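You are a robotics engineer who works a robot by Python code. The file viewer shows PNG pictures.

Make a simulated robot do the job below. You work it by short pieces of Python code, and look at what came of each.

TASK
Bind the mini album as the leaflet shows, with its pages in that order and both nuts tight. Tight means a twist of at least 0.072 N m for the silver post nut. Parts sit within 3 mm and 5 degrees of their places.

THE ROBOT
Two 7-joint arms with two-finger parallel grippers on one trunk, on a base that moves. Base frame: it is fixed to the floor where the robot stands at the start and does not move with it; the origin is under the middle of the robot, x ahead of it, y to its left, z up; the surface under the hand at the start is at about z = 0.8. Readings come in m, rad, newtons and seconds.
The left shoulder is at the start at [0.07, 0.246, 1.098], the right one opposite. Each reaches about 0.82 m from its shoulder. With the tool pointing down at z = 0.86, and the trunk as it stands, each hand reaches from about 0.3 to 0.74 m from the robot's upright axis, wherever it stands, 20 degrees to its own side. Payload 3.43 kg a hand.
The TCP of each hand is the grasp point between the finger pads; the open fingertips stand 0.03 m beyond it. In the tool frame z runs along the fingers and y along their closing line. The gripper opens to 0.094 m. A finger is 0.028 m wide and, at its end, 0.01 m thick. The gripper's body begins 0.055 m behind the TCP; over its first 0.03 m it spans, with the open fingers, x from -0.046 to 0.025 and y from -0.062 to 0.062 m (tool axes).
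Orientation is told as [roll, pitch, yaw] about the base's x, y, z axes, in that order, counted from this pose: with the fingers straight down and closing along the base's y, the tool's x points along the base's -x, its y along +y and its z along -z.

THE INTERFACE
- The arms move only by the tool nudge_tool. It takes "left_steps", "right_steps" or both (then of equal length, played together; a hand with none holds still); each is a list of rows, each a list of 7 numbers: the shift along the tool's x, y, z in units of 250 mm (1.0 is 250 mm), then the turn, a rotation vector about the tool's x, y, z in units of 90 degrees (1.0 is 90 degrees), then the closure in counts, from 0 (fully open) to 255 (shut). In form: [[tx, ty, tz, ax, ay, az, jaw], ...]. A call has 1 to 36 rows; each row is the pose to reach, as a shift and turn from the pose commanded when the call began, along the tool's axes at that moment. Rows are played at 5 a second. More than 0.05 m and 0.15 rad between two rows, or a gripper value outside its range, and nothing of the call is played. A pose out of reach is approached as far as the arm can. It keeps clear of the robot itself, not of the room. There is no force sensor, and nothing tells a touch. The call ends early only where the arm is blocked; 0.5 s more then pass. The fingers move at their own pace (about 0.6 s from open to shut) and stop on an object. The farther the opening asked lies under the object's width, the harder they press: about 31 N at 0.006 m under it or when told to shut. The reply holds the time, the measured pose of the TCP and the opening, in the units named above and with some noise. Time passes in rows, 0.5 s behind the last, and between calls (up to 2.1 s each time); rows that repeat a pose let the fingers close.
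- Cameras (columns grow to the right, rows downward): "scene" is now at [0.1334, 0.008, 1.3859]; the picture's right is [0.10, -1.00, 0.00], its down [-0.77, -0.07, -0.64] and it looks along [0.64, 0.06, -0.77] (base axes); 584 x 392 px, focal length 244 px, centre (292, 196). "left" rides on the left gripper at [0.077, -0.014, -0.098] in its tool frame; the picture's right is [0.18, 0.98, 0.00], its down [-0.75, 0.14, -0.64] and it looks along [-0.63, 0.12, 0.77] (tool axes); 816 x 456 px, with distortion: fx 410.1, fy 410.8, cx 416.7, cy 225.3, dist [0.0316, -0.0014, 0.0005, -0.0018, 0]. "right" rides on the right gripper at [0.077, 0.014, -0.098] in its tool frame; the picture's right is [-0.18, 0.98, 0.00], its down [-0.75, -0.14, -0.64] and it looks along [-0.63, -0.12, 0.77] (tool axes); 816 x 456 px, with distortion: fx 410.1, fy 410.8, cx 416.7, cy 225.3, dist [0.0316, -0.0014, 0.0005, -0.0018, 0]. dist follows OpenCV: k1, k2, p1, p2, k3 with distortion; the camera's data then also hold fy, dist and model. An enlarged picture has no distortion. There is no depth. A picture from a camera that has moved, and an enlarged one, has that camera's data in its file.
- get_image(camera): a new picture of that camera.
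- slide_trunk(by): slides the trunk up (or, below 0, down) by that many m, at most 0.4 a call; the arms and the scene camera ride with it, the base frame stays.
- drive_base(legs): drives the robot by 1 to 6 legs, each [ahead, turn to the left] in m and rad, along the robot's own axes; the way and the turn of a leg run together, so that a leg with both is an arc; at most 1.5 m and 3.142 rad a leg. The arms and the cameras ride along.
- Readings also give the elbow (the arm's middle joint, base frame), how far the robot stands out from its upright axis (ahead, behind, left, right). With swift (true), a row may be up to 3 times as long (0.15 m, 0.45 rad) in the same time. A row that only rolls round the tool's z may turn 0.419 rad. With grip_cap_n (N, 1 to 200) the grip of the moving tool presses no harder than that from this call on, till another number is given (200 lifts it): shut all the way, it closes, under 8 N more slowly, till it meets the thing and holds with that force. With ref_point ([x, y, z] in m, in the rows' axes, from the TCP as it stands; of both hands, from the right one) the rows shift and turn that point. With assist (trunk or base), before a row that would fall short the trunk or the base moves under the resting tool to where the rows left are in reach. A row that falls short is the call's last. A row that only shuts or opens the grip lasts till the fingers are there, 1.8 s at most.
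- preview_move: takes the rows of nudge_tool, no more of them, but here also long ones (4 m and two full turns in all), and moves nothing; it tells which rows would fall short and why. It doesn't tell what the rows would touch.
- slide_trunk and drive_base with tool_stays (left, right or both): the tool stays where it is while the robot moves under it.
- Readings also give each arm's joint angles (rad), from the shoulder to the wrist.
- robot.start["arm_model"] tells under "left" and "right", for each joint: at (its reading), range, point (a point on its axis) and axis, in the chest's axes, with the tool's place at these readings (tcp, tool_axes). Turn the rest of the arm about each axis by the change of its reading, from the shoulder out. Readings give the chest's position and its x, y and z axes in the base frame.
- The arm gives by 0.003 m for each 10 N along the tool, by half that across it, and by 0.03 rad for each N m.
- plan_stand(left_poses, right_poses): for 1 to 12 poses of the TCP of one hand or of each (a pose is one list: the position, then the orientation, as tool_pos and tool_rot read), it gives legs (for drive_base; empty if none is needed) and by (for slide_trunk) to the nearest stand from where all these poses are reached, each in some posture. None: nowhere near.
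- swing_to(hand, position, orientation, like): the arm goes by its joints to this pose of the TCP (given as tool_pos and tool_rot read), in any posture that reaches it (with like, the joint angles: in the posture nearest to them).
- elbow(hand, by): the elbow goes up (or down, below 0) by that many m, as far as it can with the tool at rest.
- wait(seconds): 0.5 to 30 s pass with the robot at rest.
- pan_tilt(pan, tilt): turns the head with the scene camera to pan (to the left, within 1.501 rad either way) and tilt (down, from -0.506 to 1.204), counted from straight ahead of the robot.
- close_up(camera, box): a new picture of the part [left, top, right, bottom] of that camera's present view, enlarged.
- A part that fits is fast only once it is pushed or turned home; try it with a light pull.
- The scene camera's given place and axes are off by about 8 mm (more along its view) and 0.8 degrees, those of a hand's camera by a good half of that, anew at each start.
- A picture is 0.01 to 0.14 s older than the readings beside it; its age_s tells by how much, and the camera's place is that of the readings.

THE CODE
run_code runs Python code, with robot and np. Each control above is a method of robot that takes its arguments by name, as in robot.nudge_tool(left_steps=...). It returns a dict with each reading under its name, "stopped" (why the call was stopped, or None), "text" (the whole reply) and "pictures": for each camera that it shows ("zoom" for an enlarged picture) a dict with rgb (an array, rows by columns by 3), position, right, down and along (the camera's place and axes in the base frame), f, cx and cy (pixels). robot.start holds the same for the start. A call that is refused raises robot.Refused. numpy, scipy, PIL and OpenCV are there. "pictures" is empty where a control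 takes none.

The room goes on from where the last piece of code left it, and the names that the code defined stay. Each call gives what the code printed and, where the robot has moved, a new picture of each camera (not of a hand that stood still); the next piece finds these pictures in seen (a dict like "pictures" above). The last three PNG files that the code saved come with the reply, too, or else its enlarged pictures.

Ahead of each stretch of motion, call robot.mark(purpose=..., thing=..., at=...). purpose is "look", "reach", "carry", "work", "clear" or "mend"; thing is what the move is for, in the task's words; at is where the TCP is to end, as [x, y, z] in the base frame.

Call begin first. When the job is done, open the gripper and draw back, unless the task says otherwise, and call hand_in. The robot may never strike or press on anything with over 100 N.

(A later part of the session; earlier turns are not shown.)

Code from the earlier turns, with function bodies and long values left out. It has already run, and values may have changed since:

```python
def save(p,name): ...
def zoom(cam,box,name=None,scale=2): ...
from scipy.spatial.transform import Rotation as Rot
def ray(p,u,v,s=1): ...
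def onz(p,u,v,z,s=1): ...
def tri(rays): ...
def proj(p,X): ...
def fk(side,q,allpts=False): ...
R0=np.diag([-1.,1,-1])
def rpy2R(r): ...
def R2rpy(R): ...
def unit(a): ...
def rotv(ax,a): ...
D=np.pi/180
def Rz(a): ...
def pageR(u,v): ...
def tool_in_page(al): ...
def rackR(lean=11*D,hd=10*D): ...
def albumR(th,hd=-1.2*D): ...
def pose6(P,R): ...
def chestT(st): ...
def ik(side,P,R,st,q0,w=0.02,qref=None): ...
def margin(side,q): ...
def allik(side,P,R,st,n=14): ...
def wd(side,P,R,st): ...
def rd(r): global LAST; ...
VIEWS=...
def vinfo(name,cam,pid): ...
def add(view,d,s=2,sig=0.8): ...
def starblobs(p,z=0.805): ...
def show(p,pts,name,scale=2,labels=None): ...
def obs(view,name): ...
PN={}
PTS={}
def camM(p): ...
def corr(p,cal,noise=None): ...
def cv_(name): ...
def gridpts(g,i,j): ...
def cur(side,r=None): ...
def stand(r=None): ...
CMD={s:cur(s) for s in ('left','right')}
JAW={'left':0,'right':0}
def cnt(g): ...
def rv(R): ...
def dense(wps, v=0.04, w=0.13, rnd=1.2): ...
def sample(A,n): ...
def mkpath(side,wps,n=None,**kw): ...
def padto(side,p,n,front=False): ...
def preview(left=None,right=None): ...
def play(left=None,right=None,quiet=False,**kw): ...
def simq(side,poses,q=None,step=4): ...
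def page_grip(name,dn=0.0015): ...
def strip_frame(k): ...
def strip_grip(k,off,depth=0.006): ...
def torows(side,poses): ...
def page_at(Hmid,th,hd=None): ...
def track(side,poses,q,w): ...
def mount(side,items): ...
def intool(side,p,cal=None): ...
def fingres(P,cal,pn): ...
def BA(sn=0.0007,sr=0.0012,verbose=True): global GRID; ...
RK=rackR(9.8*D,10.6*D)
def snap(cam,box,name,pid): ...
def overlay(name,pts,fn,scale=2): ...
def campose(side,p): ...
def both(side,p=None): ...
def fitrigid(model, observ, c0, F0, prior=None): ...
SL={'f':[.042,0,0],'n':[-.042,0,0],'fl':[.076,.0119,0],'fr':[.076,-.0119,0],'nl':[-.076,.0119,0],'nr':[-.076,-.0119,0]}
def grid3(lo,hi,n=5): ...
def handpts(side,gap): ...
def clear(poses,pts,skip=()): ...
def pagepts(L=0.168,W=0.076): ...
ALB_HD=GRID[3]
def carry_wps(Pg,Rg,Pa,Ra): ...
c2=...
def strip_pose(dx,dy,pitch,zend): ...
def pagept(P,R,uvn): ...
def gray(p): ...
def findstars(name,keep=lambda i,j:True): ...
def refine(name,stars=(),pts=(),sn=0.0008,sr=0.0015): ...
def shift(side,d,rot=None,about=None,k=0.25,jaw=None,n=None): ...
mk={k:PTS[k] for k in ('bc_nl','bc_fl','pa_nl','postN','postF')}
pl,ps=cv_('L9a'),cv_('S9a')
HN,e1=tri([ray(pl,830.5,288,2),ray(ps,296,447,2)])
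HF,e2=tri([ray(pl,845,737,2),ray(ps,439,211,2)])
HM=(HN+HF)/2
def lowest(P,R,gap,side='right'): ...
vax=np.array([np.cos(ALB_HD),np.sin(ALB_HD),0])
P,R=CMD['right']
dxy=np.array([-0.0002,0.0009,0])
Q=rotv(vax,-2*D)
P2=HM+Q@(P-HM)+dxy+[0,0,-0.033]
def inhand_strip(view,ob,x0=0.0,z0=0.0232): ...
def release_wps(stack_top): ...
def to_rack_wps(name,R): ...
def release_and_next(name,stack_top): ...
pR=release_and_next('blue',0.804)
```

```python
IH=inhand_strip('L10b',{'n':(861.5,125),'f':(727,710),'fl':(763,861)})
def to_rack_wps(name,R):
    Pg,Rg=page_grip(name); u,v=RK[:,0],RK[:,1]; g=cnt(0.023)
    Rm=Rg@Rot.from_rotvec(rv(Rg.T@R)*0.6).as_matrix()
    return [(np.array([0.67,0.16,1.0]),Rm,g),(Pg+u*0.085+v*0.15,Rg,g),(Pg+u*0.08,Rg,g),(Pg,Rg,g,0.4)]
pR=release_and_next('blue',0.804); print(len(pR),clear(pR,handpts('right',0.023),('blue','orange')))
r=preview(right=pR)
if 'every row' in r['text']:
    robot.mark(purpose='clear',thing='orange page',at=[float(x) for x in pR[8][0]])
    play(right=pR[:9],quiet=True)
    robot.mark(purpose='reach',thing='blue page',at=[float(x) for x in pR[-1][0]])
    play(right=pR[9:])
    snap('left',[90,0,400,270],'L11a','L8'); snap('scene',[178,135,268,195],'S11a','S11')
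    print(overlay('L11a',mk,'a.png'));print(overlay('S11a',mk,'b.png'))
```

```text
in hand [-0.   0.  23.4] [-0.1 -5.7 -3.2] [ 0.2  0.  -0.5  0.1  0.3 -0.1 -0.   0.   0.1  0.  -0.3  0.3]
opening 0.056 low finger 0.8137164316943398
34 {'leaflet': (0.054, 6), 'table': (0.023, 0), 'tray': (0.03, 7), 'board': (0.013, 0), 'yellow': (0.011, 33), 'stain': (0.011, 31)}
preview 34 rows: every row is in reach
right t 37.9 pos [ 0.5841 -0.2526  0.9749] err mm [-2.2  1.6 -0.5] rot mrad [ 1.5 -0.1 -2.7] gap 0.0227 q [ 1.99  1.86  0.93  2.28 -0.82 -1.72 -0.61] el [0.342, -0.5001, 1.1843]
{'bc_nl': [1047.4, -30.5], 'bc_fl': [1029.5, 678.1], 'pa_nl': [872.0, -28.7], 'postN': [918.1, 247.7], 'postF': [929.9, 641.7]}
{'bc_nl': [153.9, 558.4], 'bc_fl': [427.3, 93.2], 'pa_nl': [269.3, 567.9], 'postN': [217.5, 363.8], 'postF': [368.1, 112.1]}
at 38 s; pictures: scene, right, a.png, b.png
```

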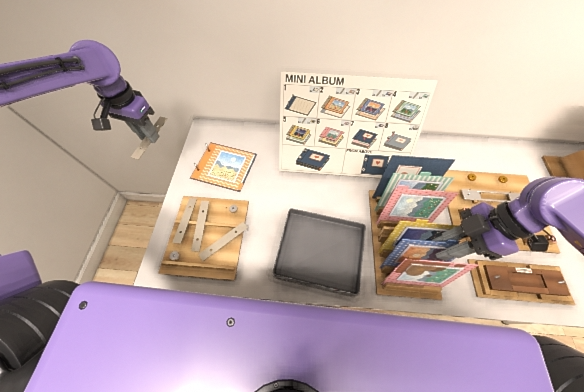

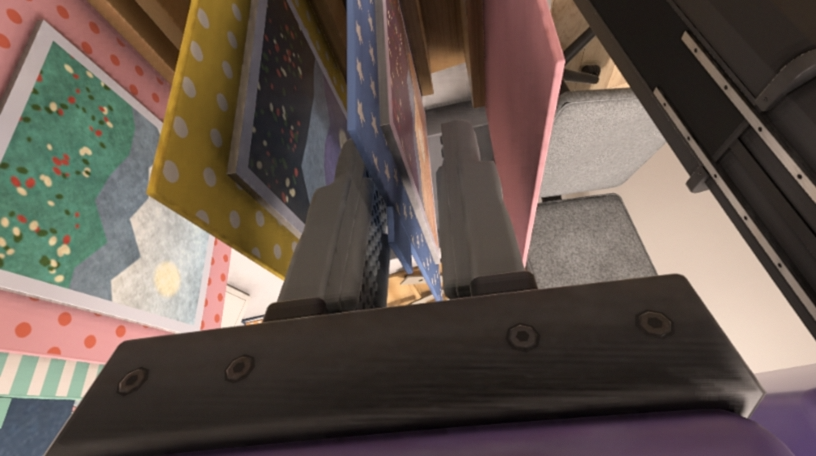

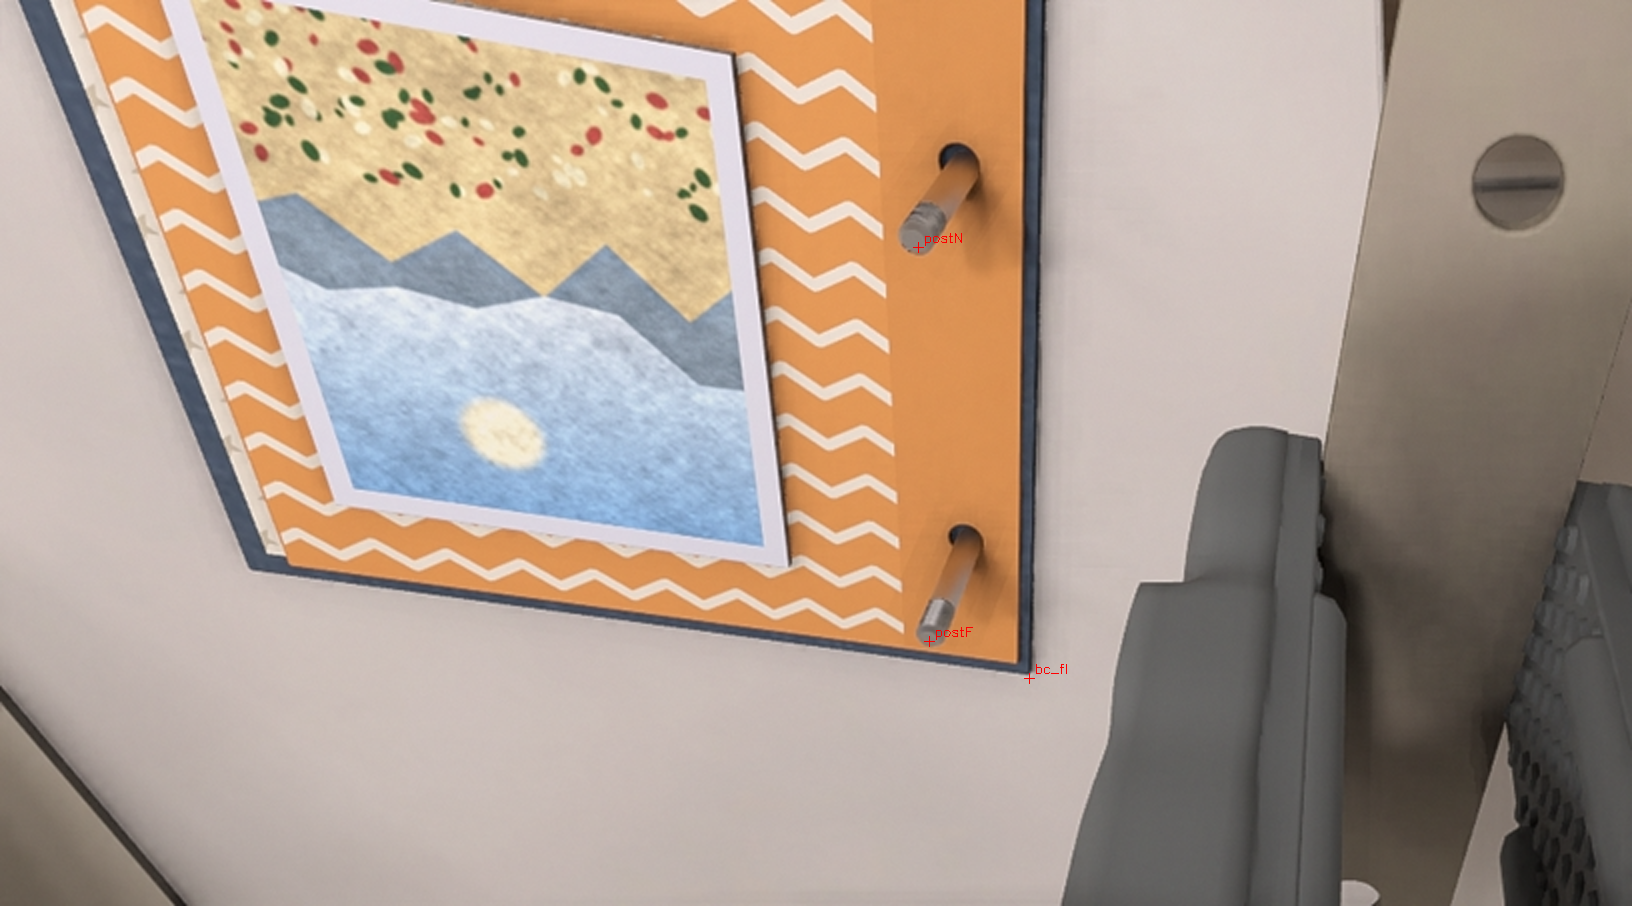

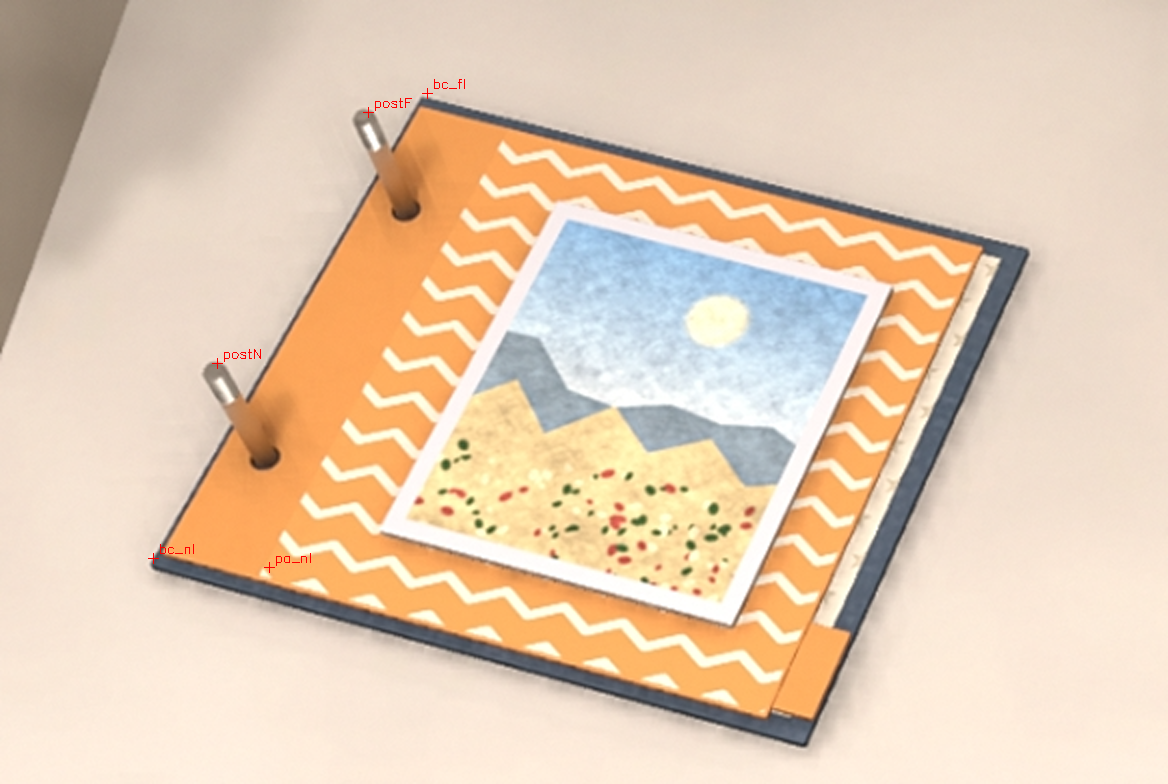

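```python
ZT=0.8437
PN['S11']=PN['S2'].copy()
def posts_from(obs):
    a=np.array([[onz(cv_(v),*n,ZT,2),onz(cv_(v),*f,ZT,2)] for v,n,f in obs]); print(np.round(a[:,:,:2].reshape(len(a),-1),4))
    N,F=a.mean(0); return (N+F)/2,np.arctan2(*(F-N)[1::-1])
PM,hd=posts_from([('L11a',(914,240),(928,634)),('S11a',(213.5,368),(364,116))]); 
a,b=onz(cv_('S11a'),151,563,.8037,2),onz(cv_('S11a'),806,742,.8037,2); c_,d_=onz(cv_('S11a'),422,97,.8037,2),onz(cv_('S11a'),1029,250,.8037,2)
def cover_hd(nl,nr,fl,fr):
    return np.mean([np.arctan2((nl-nr)[1],(nl-nr)[0])-np.pi/2,np.arctan2((fl-fr)[1],(fl-fr)[0])-np.pi/2,np.arctan2((fl-nl)[1],(fl-nl)[0]),np.arctan2((fr-nr)[1],(fr-nr)[0])])
ALB_HD=cover_hd(a,b,c_,d_); print(PM,hd,ALB_HD)
def strip_target(top,IH):
    c,F=IH; R=Rz(ALB_HD)@F.T; return np.array([PM[0],PM[1],top])-R@c,R
Ph,Rh=strip_target(ZT+0.008,IH)
pL=mkpath('left',[(Ph+[0,0,0.03],Rh,255,0.8),(Ph,Rh,255,0.3)])
robot.mark(purpose='carry',thing='first spacer strip',at=[float(x) for x in Ph-[0,0,0.036]])
play(left=pL)
snap('left',[340,10,540,340],'L12a','L12'); snap('left',[416,25,496,85],'L12b','L12'); snap('scene',[178,135,258,195],'S12a','S12'); both('left',VIEWS['L12a'])
vax=np.array([np.cos(ALB_HD),np.sin(ALB_HD),0]); mk={'postN':PM-0.042*vax,'postF':PM+0.042*vax}
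overlay('L12a',mk,'a.png');print(overlay('L12b',mk,'b.png'));overlay('S12a',mk,'c.png');
```

```text
[[0.7094 0.4632 0.7925 0.4609]
 [0.7098 0.4635 0.7935 0.461 ]]
[0.7513 0.4622 0.8437] -0.028215185997136644 -0.024820940410078225
left t 40.5 pos [0.7495 0.4623 0.8728] err mm [-1.9  0.2 -2.3] rot mrad [-1.  -1.7  3. ] gap 0.0225 q [ 1.76  0.68  0.7   1.21 -0.79 -1.12  0.42] el [0.4701, 0.4793, 1.2448]
left reading-cmd [-1.9  0.2 -2.3] [-1.  -1.7  3. ] cam-cmd [-0.4 -0.6  0.7] [-0.1 -2.8  0.3]
{'postN': [816.0, 349.8], 'postF': [95.8, 3493.5]}
at 40 s; pictures: scene, left, a.png, b.png, c.png
```

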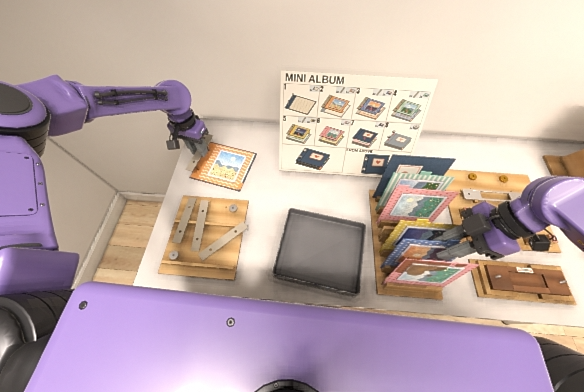

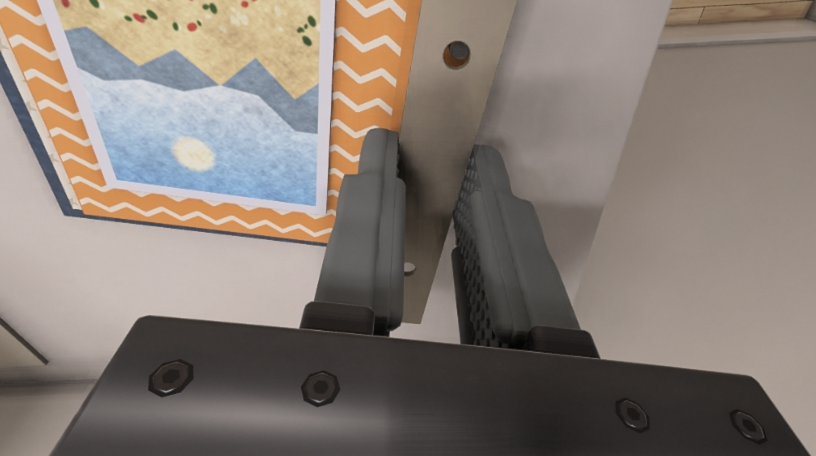

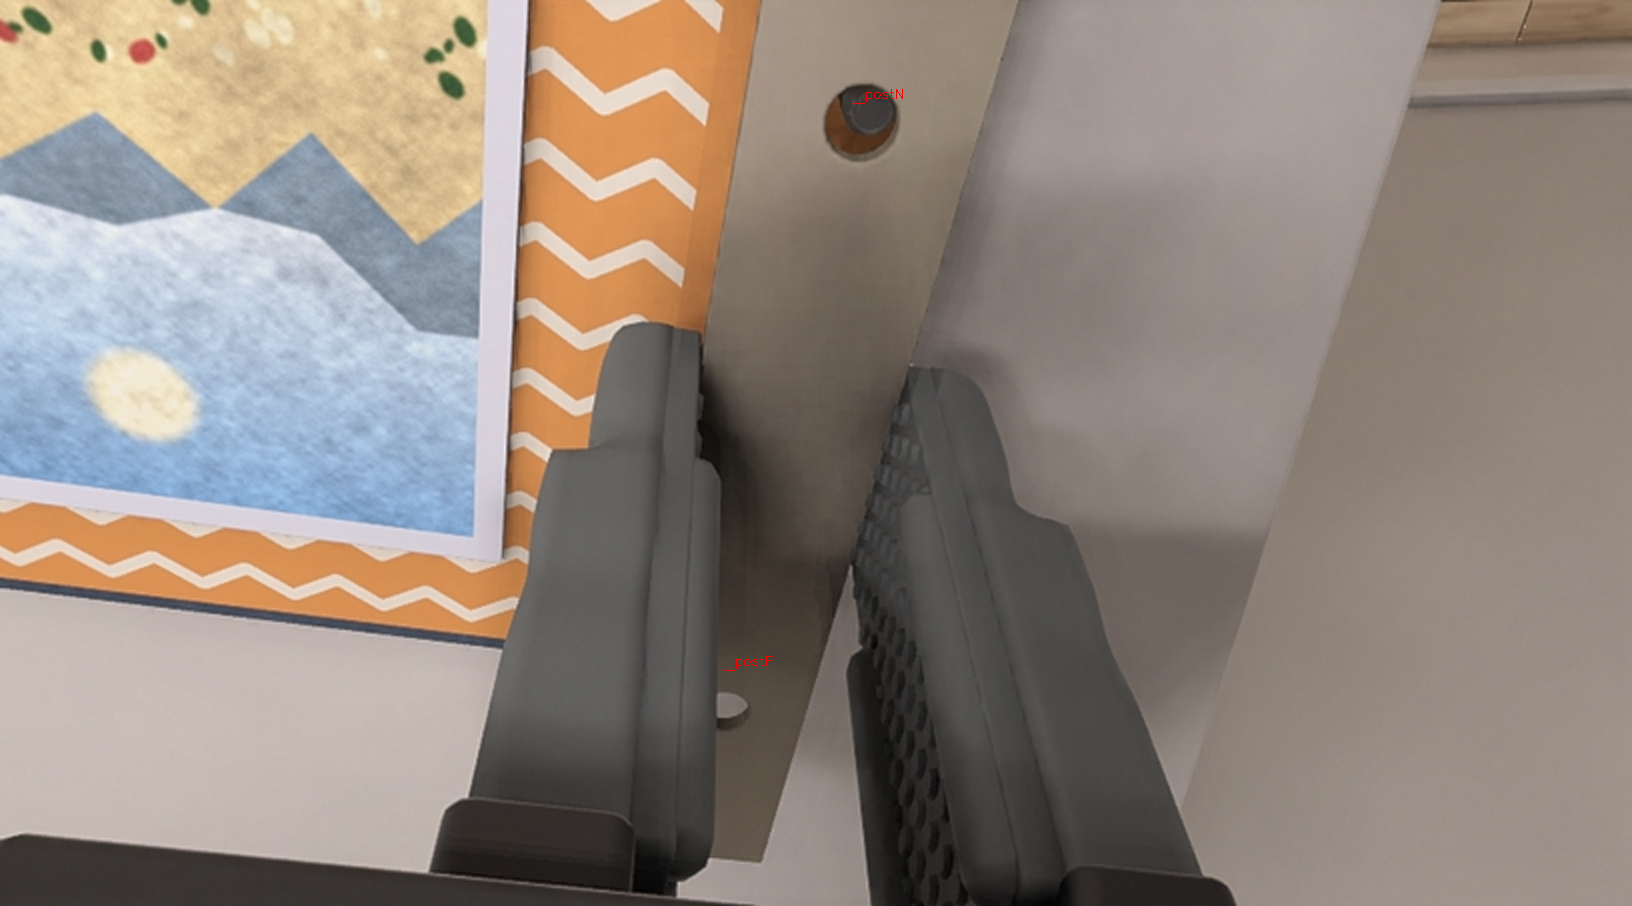

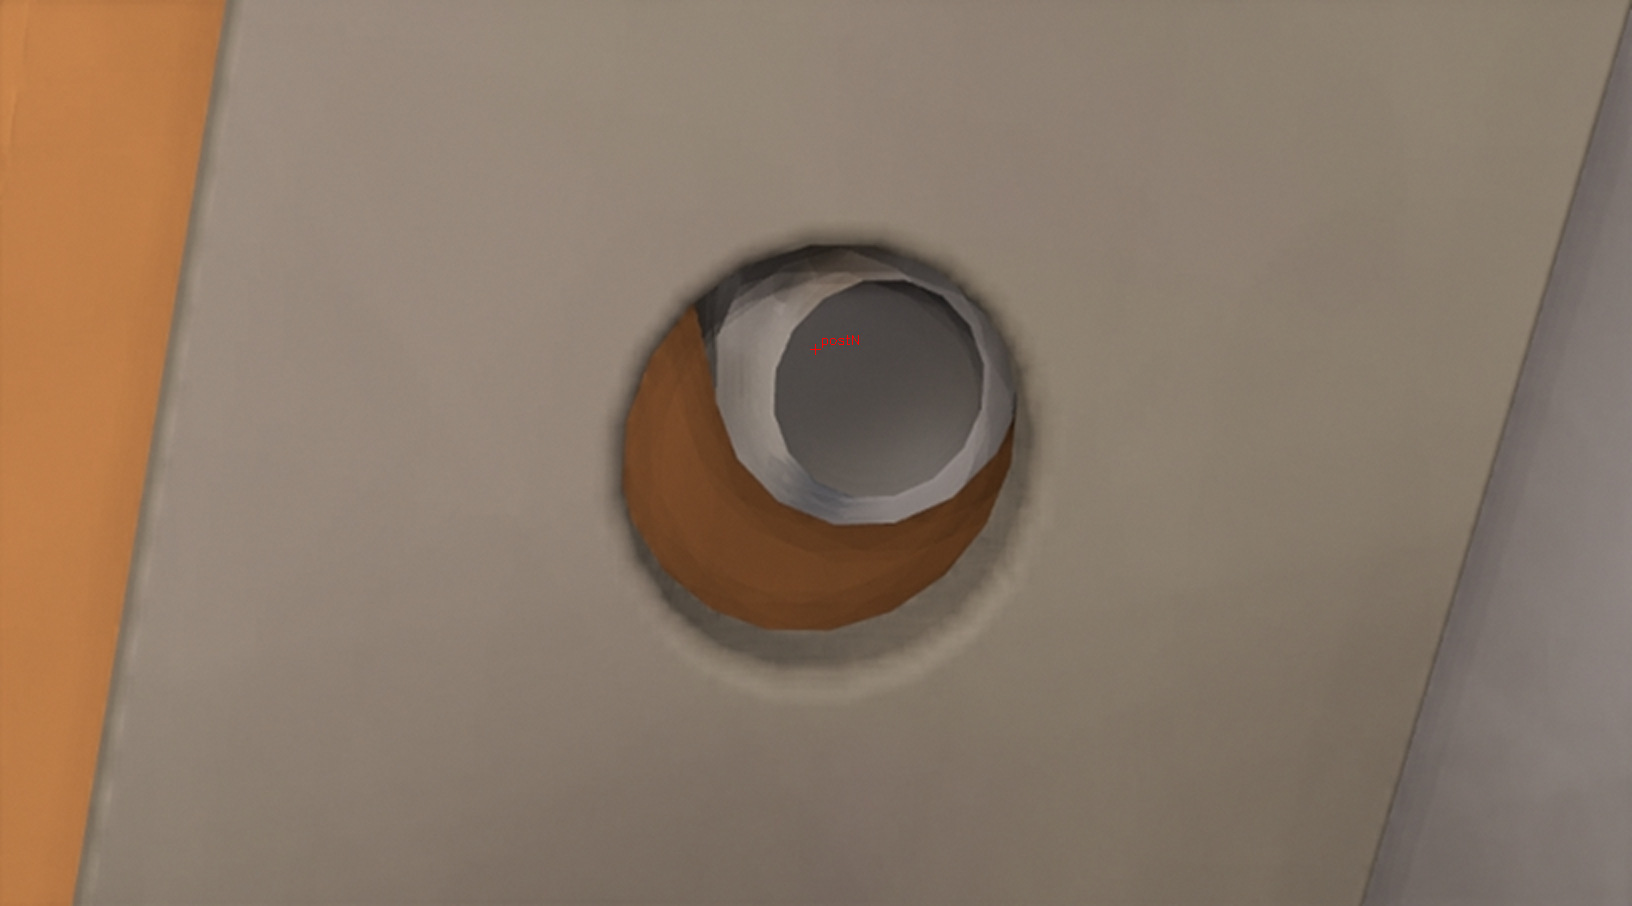

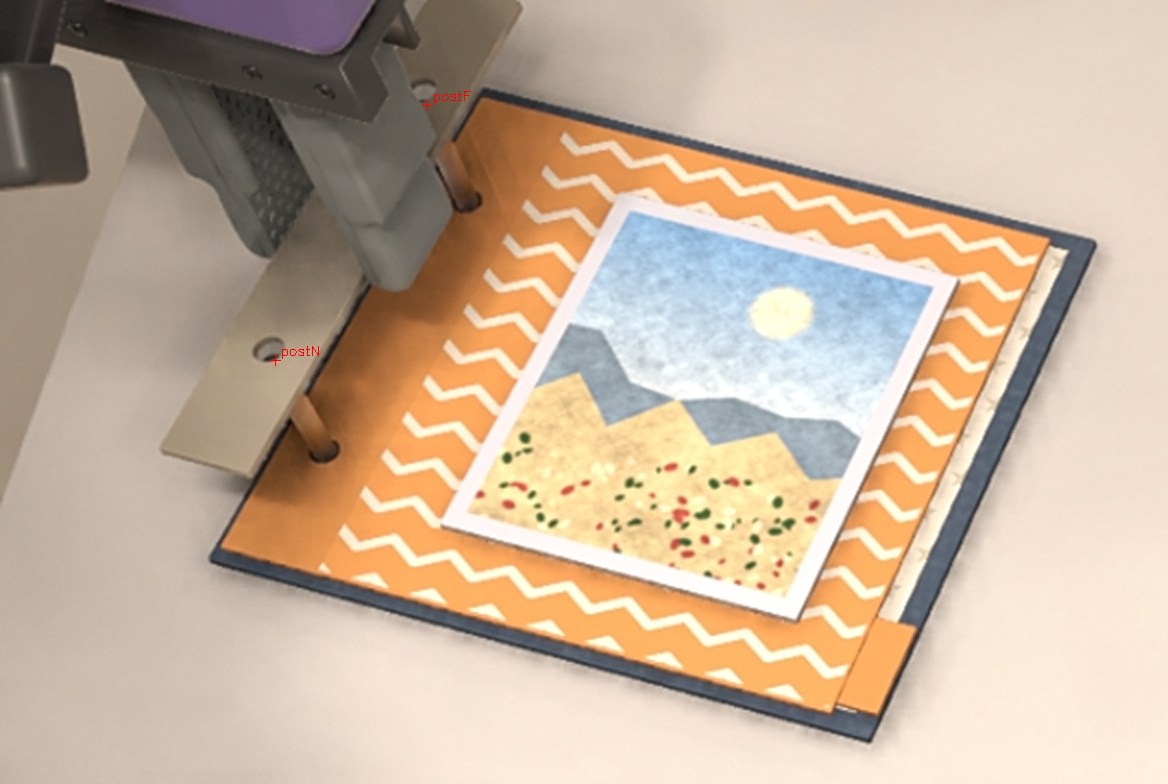

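```python
def strip_offset(view,hole,tip,h,IH):
    pt=intool('left',VIEWS[view]); c,F=IH; zt=(c+F@[-.042,0,0])[2]
    o,d=ray(pt,*hole,2); H=o+d*(zt-o[2])/d[2]; o,d=ray(pt,*tip,2); T=o+d*(zt+h-o[2])/d[2]
    return CMD['left'][1]@((T-H)*[1,1,0])
for h in (0.005,0.007,0.009): print(h,strip_offset('L12b',(826,456),(879,388),h,IH)*1e3)
PN['S12']=PN['S2'].copy(); ps=cv_('S12a'); print(onz(ps,209,557,.8037,2),a)
for h in (0.005,0.007,0.009): print(h,(mk['postN']-onz(ps,267,349,ZT+h,2))*1e3,(mk['postF']-onz(ps,425,91,ZT+h,2))*1e3)
```

```text
0.005 [ 0.1195  1.4687 -0.0005]
0.007 [ 0.6843  1.7813 -0.0037]
0.009 [ 1.2492  2.0939 -0.0069]
[0.6725 0.478  0.8037] [0.6724 0.4779 0.8037]
0.005 [-0.4615  0.2568 -5.    ] [-1.4298  1.3826 -5.    ]
0.007 [ 0.6682  1.561  -7.    ] [-0.0361  2.6768 -7.    ]
0.009 [ 1.7978  2.8651 -9.    ] [ 1.3575  3.971  -9.    ]
at 40 s; pictures: none, as the robot has not moved
```

```python
z=ZT+0.0072
e1,e2=onz(ps,251,473,z,2),onz(ps,522,3,z,2); print(np.arctan2(*(e2-e1)[1::-1]),np.linalg.norm(e2-e1))
print(cover_hd(*[onz(ps,*uv,.8037,2) for uv in((209,557),(871,737),(482,90),(1097,241))]))
e1,e2=onz(ps,322,452,.806,2),onz(ps,467,202,.806,2); print(np.arctan2(*(e2-e1)[1::-1]))
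pt=intool('left',VIEWS['L12a'])
def ontz(pt,uv,z): o,d=ray(pt,*uv,2); return o+d*(z-o[2])/d[2]
e1,e2=ontz(pt,(1018,0),.0234),ontz(pt,(763,861),.0234); print('strip edge in tool',e1,e2,np.arctan2((e2-e1)[1],-(e2-e1)[0]))
e1,e2=ontz(pt,(0,590),.0705),ontz(pt,(500,648),.0705); print('cover far edge in tool',np.arctan2((e2-e1)[1],-(e2-e1)[0])-np.pi/2)
```

```text
-0.018503920388395892 0.15261730670456322
-0.023485442806546172
-0.028988790900867943
strip edge in tool [0.0556 0.0115 0.0234] [-0.0767  0.0122  0.0234] 0.0051465295054620355
cover far edge in tool 0.010218236145945303
at 40 s; pictures: none, as the robot has not moved
```

```python
def thread(side,dxy,dz):
    P,R=CMD[side]; d=np.r_[dxy[:2],0]
    return mkpath(side,[(P+d+[0,0,-0.0015],R,JAW[side],0.05),(P+d+[0,0,-dz],R,JAW[side],0.1)],rnd=0.5)
play(left=thread('left',np.array([0.0006,0.0019]),0.0105))
snap('left',[380,10,520,300],'L13a','L13'); show(VIEWS['L13a'],[],'a.png'); snap('scene',[170,195,262,280],'S13a','S13'); show(VIEWS['S13a'],[],'b.png')
```

```text
left t 41.8 pos [0.7522 0.4645 0.8704] err mm [0.2 0.5 5.8] rot mrad [2.3 7.2 1. ] gap 0.0225 q [ 1.73  0.65  0.71  1.16 -0.76 -1.13  0.4 ] el [0.4731, 0.4718, 1.2419]
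at 42 s; pictures: scene, left, a.png, b.png
```

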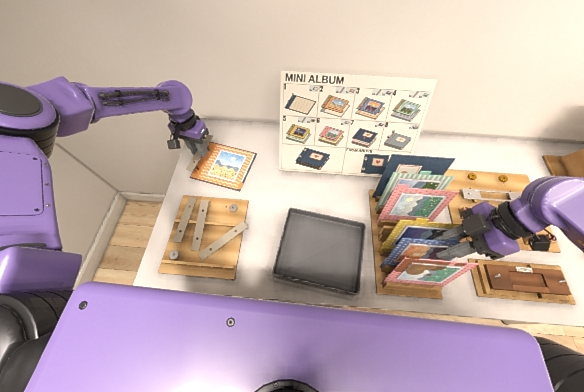

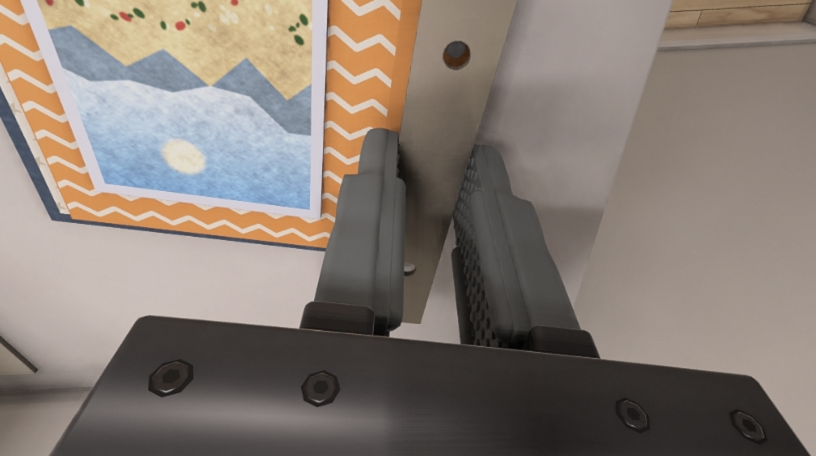

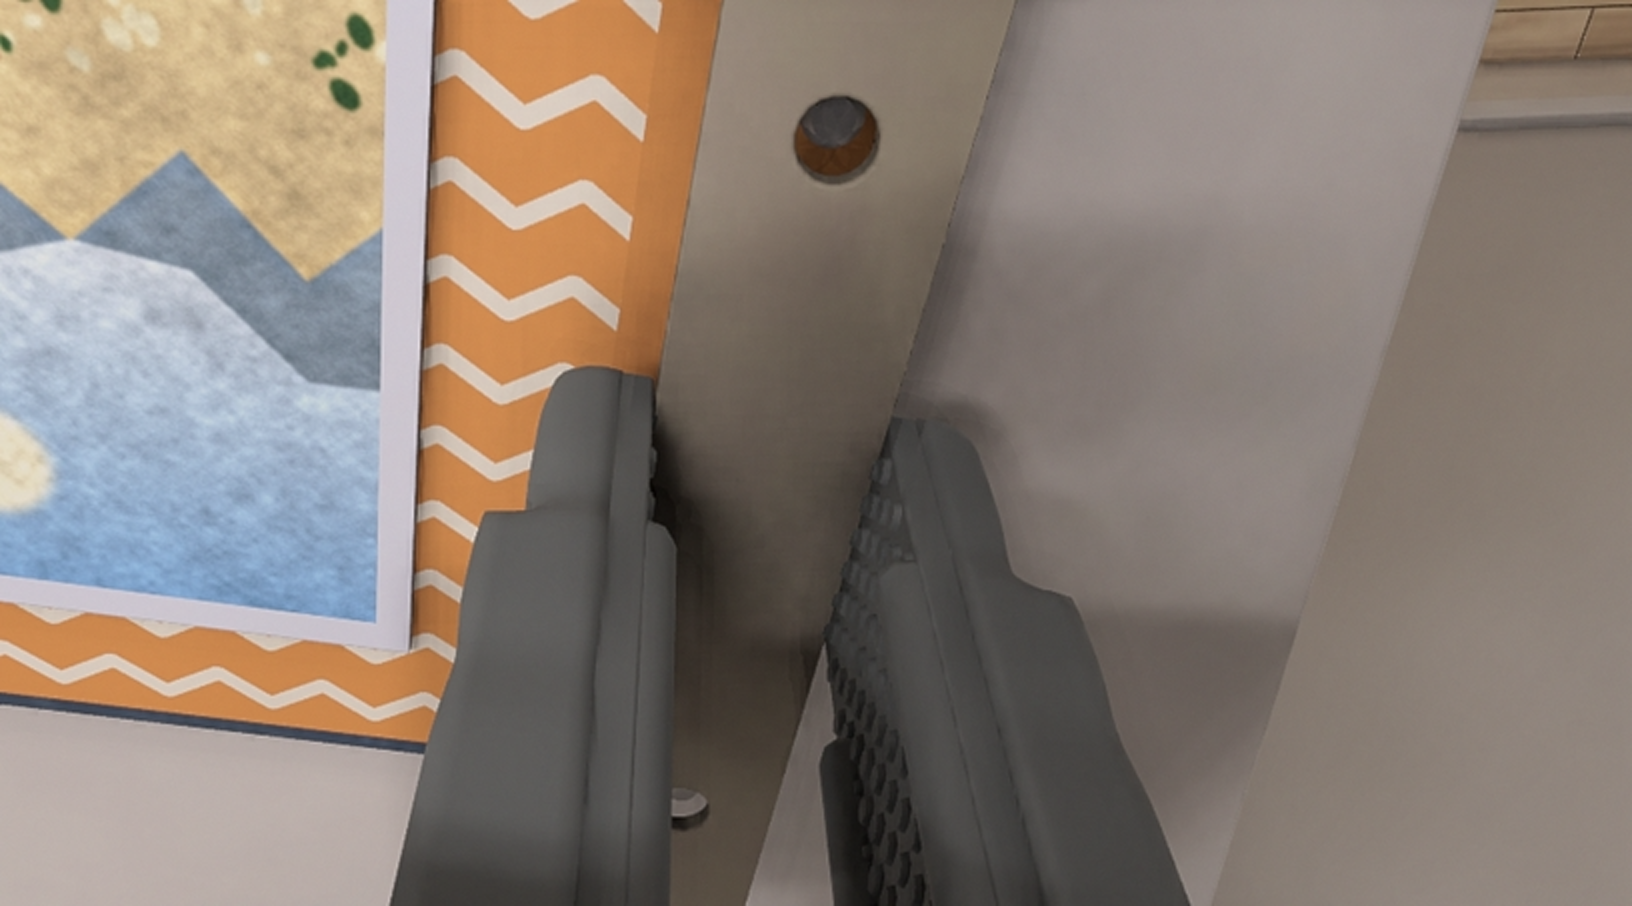

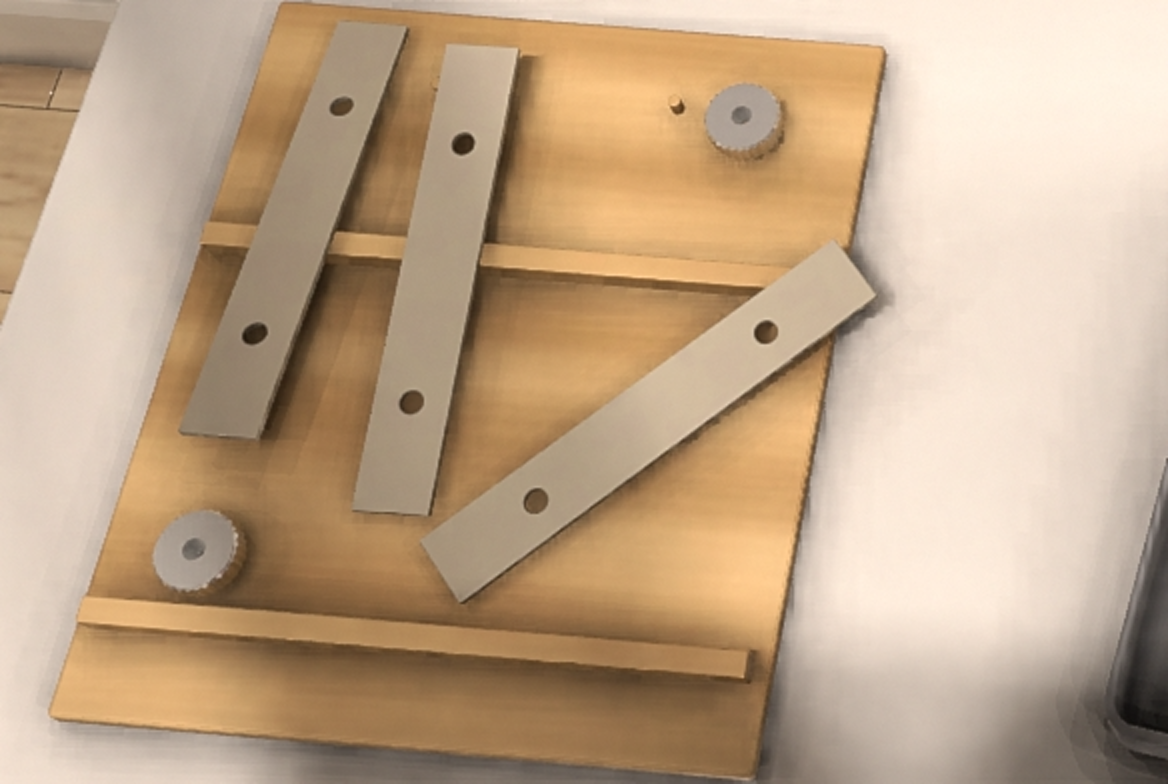

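```python
snap('left',[416,25,496,85],'L13b','L13'); show(VIEWS['L13b'],[],'a.png'); snap('left',[380,245,450,290],'L13c','L13'); show(VIEWS['L13c'],[],'b.png'); both('left',VIEWS['L13b']);
```

```text
left reading-cmd [0.2 0.5 5.8] [2.3 7.2 1. ] cam-cmd [-0.  -1.7  4.8] [1.6 6.5 0. ]
at 42 s; pictures: a.png, b.png
```

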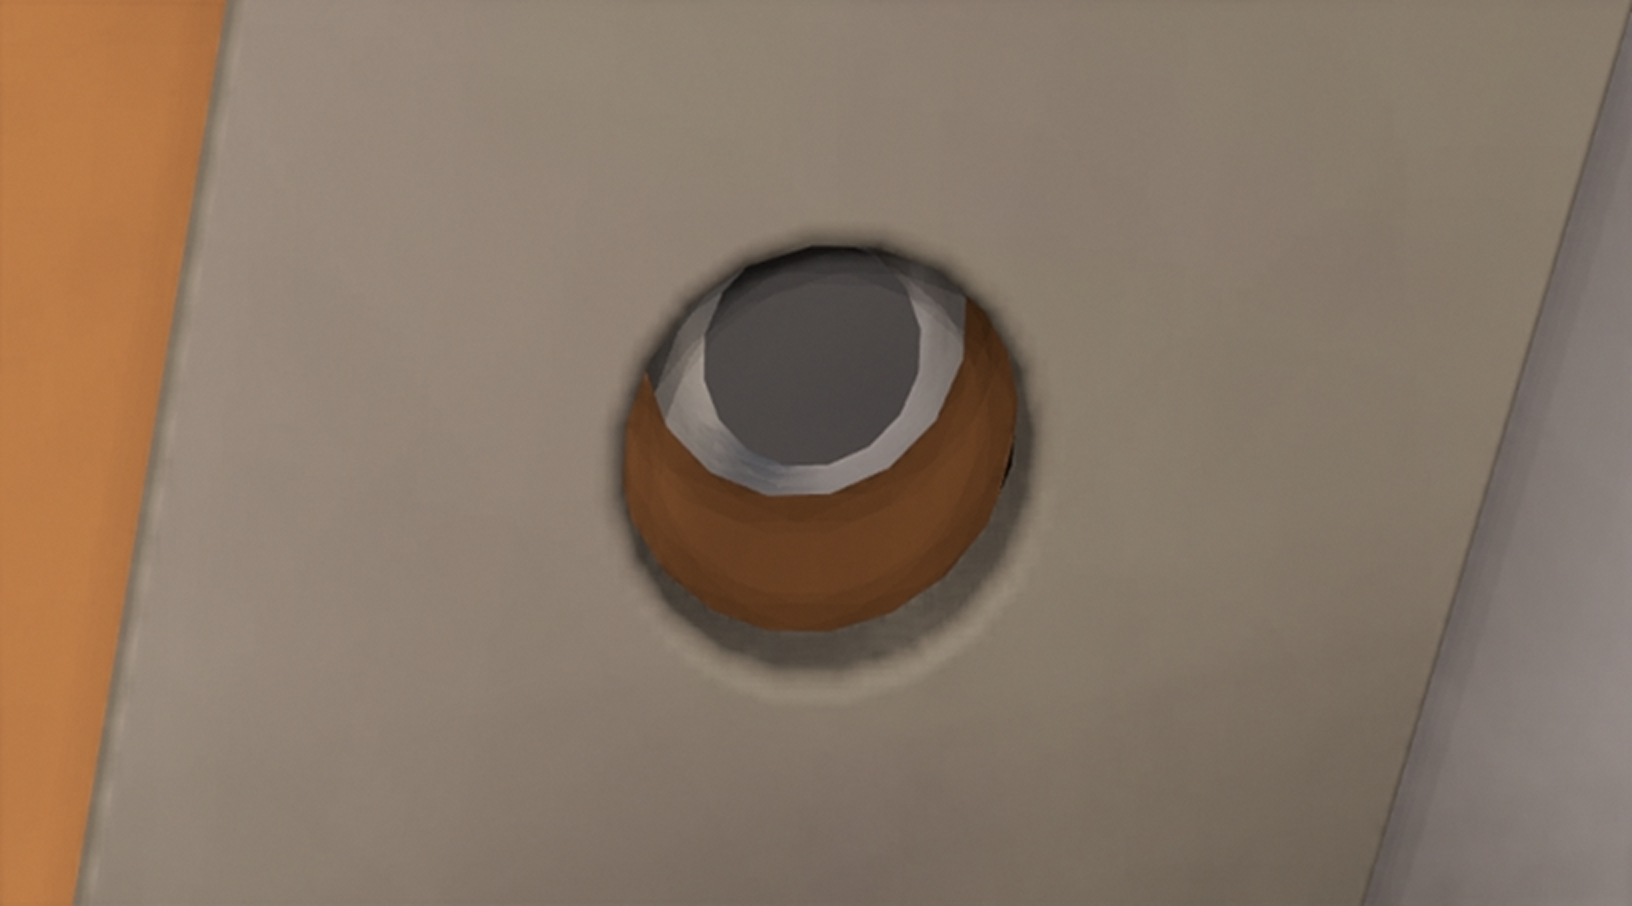

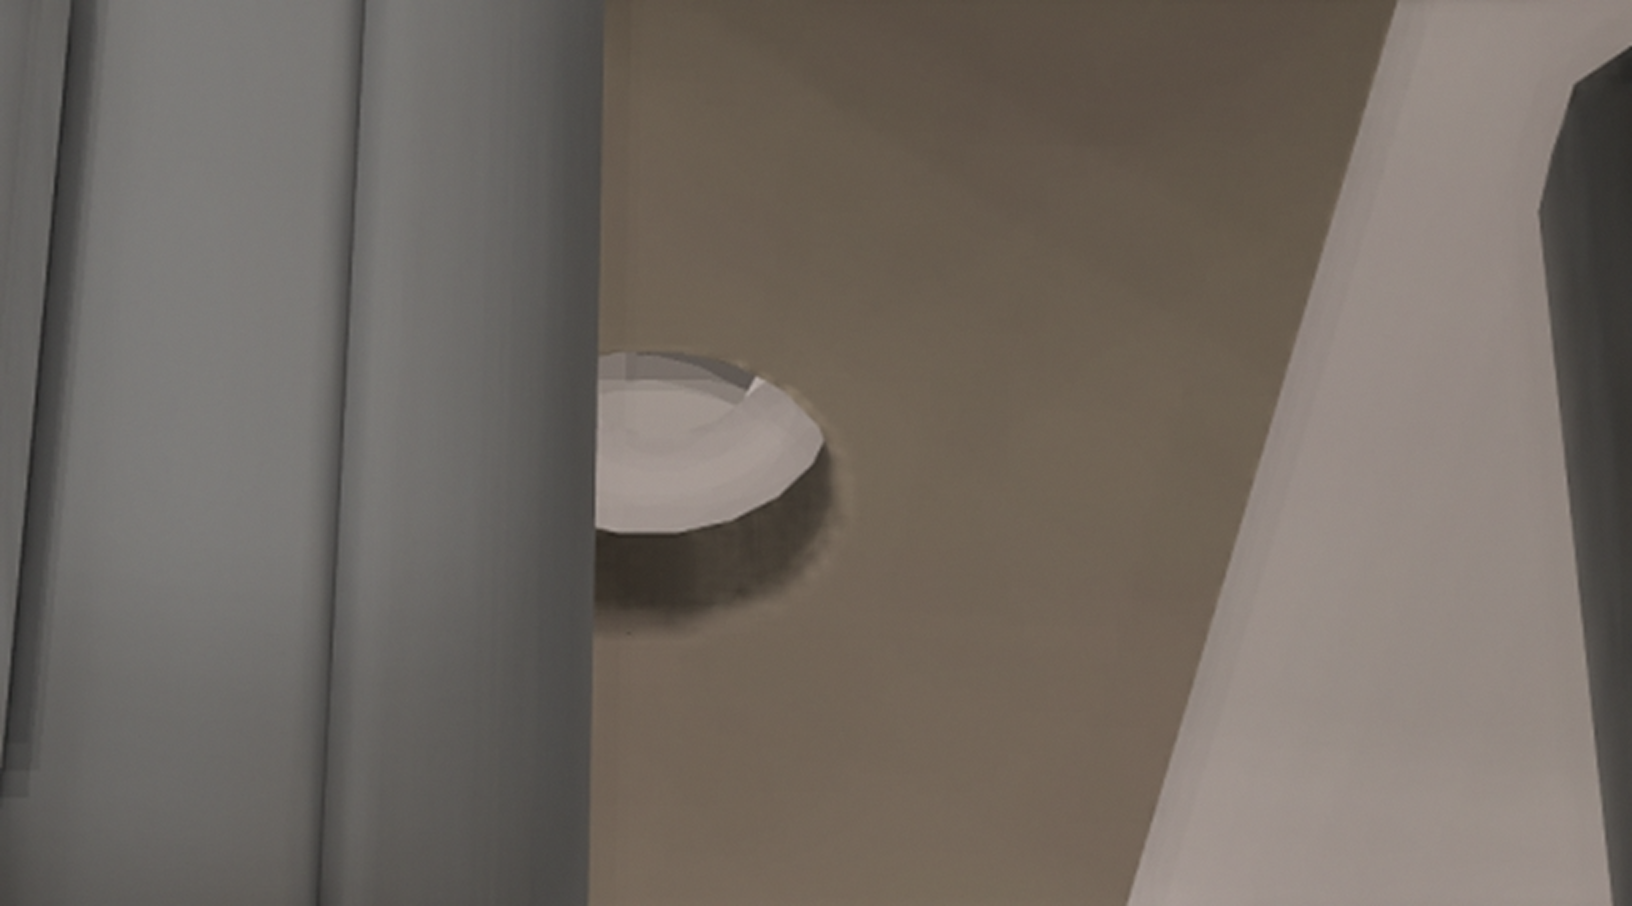

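```python
print(strip_offset('L13b',(826,456),(812,353),0.0025,IH)*1e3)
P,R=CMD['left']
pL=[(P+d,R,255) for d in np.array([[0,0,.002],[-.0003,0,.0038],[-.001,0,.004],[-.0016,0,.0036],[-.0018,0,.0025],[-.0016,0,.001],[-.0015,0,0]])]
play(left=pL)
snap('left',[416,25,496,85],'L14b','L14'); show(VIEWS['L14b'],[],'a.png',scale=1); both('left',VIEWS['L14b']);
```

```text
[-1.0054 -0.2617  0.0057]
left t 43.5 pos [0.7497 0.463  0.8638] err mm [-0.8 -1.  -0.8] rot mrad [ 1.  -3.7  3. ] gap 0.0225 q [ 1.74  0.66  0.7   1.19 -0.78 -1.1   0.41] el [0.4728, 0.4742, 1.2421]
left reading-cmd [-0.8 -1.  -0.8] [ 1.  -3.7  3. ] cam-cmd [ 0.4 -2.   0.4] [ 0.4 -2.8  1.7]
at 44 s; pictures: scene, left, a.png
```

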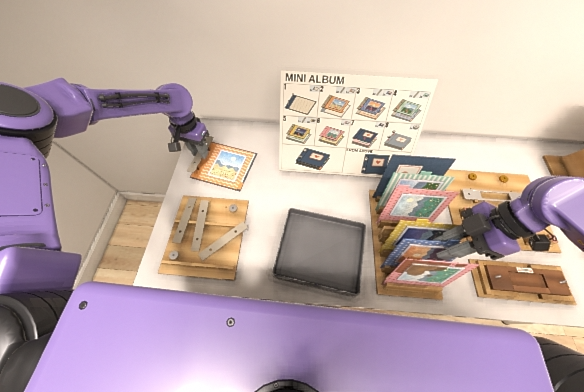

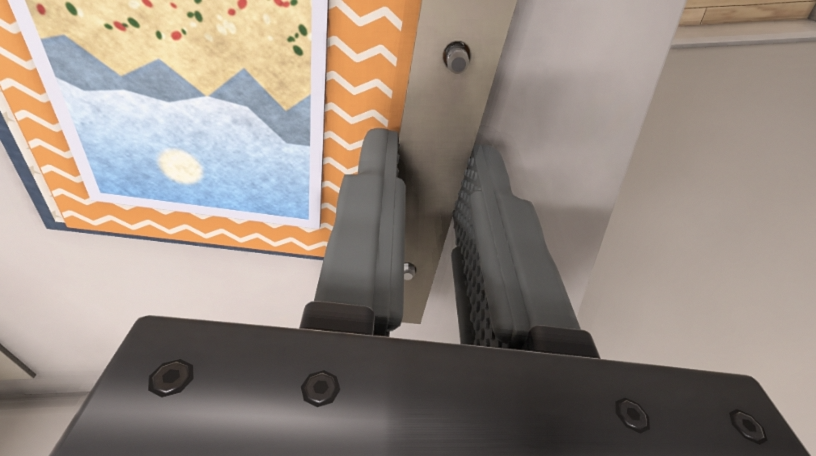

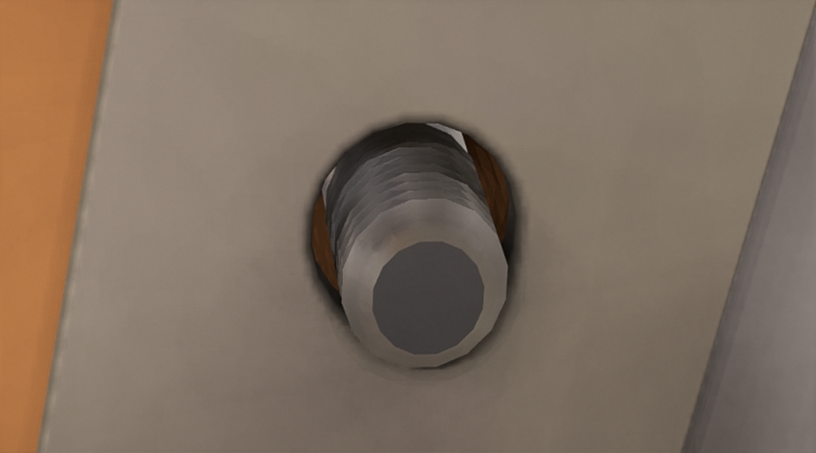

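```python
refine('S13a',[],[(PTS['nut1'],(741,115)),(PTS['nut2'],(193,548)),(PTS['bo_fr'],(885,47)),(PTS['s4_f'],(341,105)),(PTS['s4_n'],(254,333))])
ps=cv_('S13a'); pl=cv_('L7a')
c2,F2,e=fitrigid(SL,[(ps,'n',536,500),(ps,'f',765,331),(ps,'fl',834,240),(ps,'fr',877,294),(ps,'nl',421,542),(ps,'nr',461,601),(pl,'n',1003,420),(pl,'nr',1306,166),(pl,'nl',1360,341)],c2,Rz(-34*D)@rotv([0,1,0],-5.3*D),prior=[.1,.1,.1,.02,.02,1])
print(c2,R2rpy(F2@R0)/D,e, (c2+F2@[-.076,0,0])[2])
c3,F3=strip_frame('s3')
c3,F3,e=fitrigid(SL,[(ps,'f',463,143),(ps,'n',411,402),(ps,'fl',446,44),(ps,'fr',519,47),(ps,'nl',353,509),(ps,'nr',431,514)],c3,F3,prior=[.005,.005,.0003,.002,.002,.1]); print(c3,R2rpy(F3@R0)/D,e)
c4,F4=strip_frame('s4'); print(c4,R2rpy(F4@R0)/D)
for a in (-.028,-.014,0,.014): print('s4 seen from s3',np.round(F3.T@(c4+F4@[a,0,0]-c3)*1e3,1))
print('near end of s2',c2+F2@[-.076,0,0])
```

```text
S13a 5 noise [ 0.2 -0.2 -0.  -0.7 -0.5 -0. ] rms px 0.16
[0.5004 0.2811 0.8175] [  1.8666  -3.5852 -35.9817] [ 0.6 -0.5  1.  -0.5  0.6 -1.7  0.3 -0.8 -0.2 -1.3 -0.4  0.3  0.4 -0.9  1.4 -0.6 -1.1  0.2 -0.1  0.  -0.1  1.5  1.5 -0. ] 0.8127800897049129
[0.5251 0.3637 0.8215] [ 0.186  -7.1351 12.0325] [ 0.   0.1  0.9 -0.3  0.2 -0.7 -0.4 -0.2 -0.2  0.5 -0.5  0.3 -0.  -0.  -0.1  0.   0.1 -0.3]
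[0.5302 0.4146 0.8216] [ 0.      7.2385 10.638 ]
s4 seen from s3 [-11.6  49.4   5. ]
s4 seen from s3 [ 1.9 49.1  1.5]
s4 seen from s3 [15.5 48.7 -2. ]
s4 seen from s3 [29.1 48.4 -5.5]
near end of s2 [0.439  0.3257 0.8128]
at 44 s; pictures: none, as the robot has not moved
```

```python
STR={'s2':(np.array([0.5004,0.2811,0.8173]),Rz(-36*D)@rotv([0,1,0],-5*D),-0.001),'s3':(c3,F3,-0.014),'s4':(c4,F4,0.014)}
def strip_grip2(k,depth=0.0056):
    c,F,off=STR[k]; return c+F@np.array([off,0,0.029-depth]),F@R0
GS=cnt(0.035)
def lay_strip(dz,nxt):
    P,R=CMD['left']; Pd=P+[0,0,-dz]
    p=mkpath('left',[(Pd,R,255,0.25)],rnd=0.6)+[(Pd,R,GS)]*2
    return p
def after_strip(nxt):
    P,R=CMD['left']; Pn_,Rn=nxt; up=-Rn[:,2]
    return mkpath('left',[(P+[0,0,0.06],R,GS,0.6),(np.array([P[0]-0.05,P[1]-0.02,0.925]),R,GS),(Pn_+up*0.07+[0.035,0.02,0],Rn,GS),(Pn_+up*0.03,Rn,GS,0.6)],rnd=1.0)
play(left=lay_strip(0.026,None))
robot.mark(purpose='reach',thing='second spacer strip',at=[float(x) for x in strip_grip2('s2')[0]])
pL=after_strip(strip_grip2('s2')); r=preview(left=pL)
if 'every row' in r['text']:
    play(left=pL)
    snap('left',[300,0,620,330],'L15a','L15'); both('left',VIEWS['L15a'])
    c,F,_=STR['s2']; print(overlay('L15a',{k:c+F@SL[k] for k in SL},'a.png'))
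    snap('scene',[178,135,268,195],'S15a','S15'); overlay('S15a',mk,'b.png')
```

```text
left t 45.0 pos [0.7502 0.4643 0.8359] err mm [-0.3  0.3 -2.7] rot mrad [ 0.1 -0.7  1. ] gap 0.0346 q [ 1.66  0.63  0.7   1.12 -0.78 -1.06  0.37] el [0.4787, 0.4693, 1.2277]
preview 14 rows: every row is in reach
left t 48.2 pos [0.4961 0.2845 0.869 ] err mm [ 0.3  0.1 -1.4] rot mrad [-1.6 -2.2 -1.7] gap 0.0346 q [ 2.02  0.99  0.44  2.43 -1.83 -0.98  0.96] el [0.3849, 0.5331, 1.2709]
left reading-cmd [ 0.3  0.1 -1.4] [-1.6 -2.2 -1.7] cam-cmd [ 1.2  0.6 -0.7] [-1.1 -2.  -0.3]
{'f': [664.6, 608.9], 'n': [777.5, 73.8], 'fl': [698.5, 756.2], 'fr': [570.9, 741.3], 'nl': [965.9, -257.3], 'nr': [736.9, -311.1]}
at 48 s; pictures: scene, left, a.png, b.png
```

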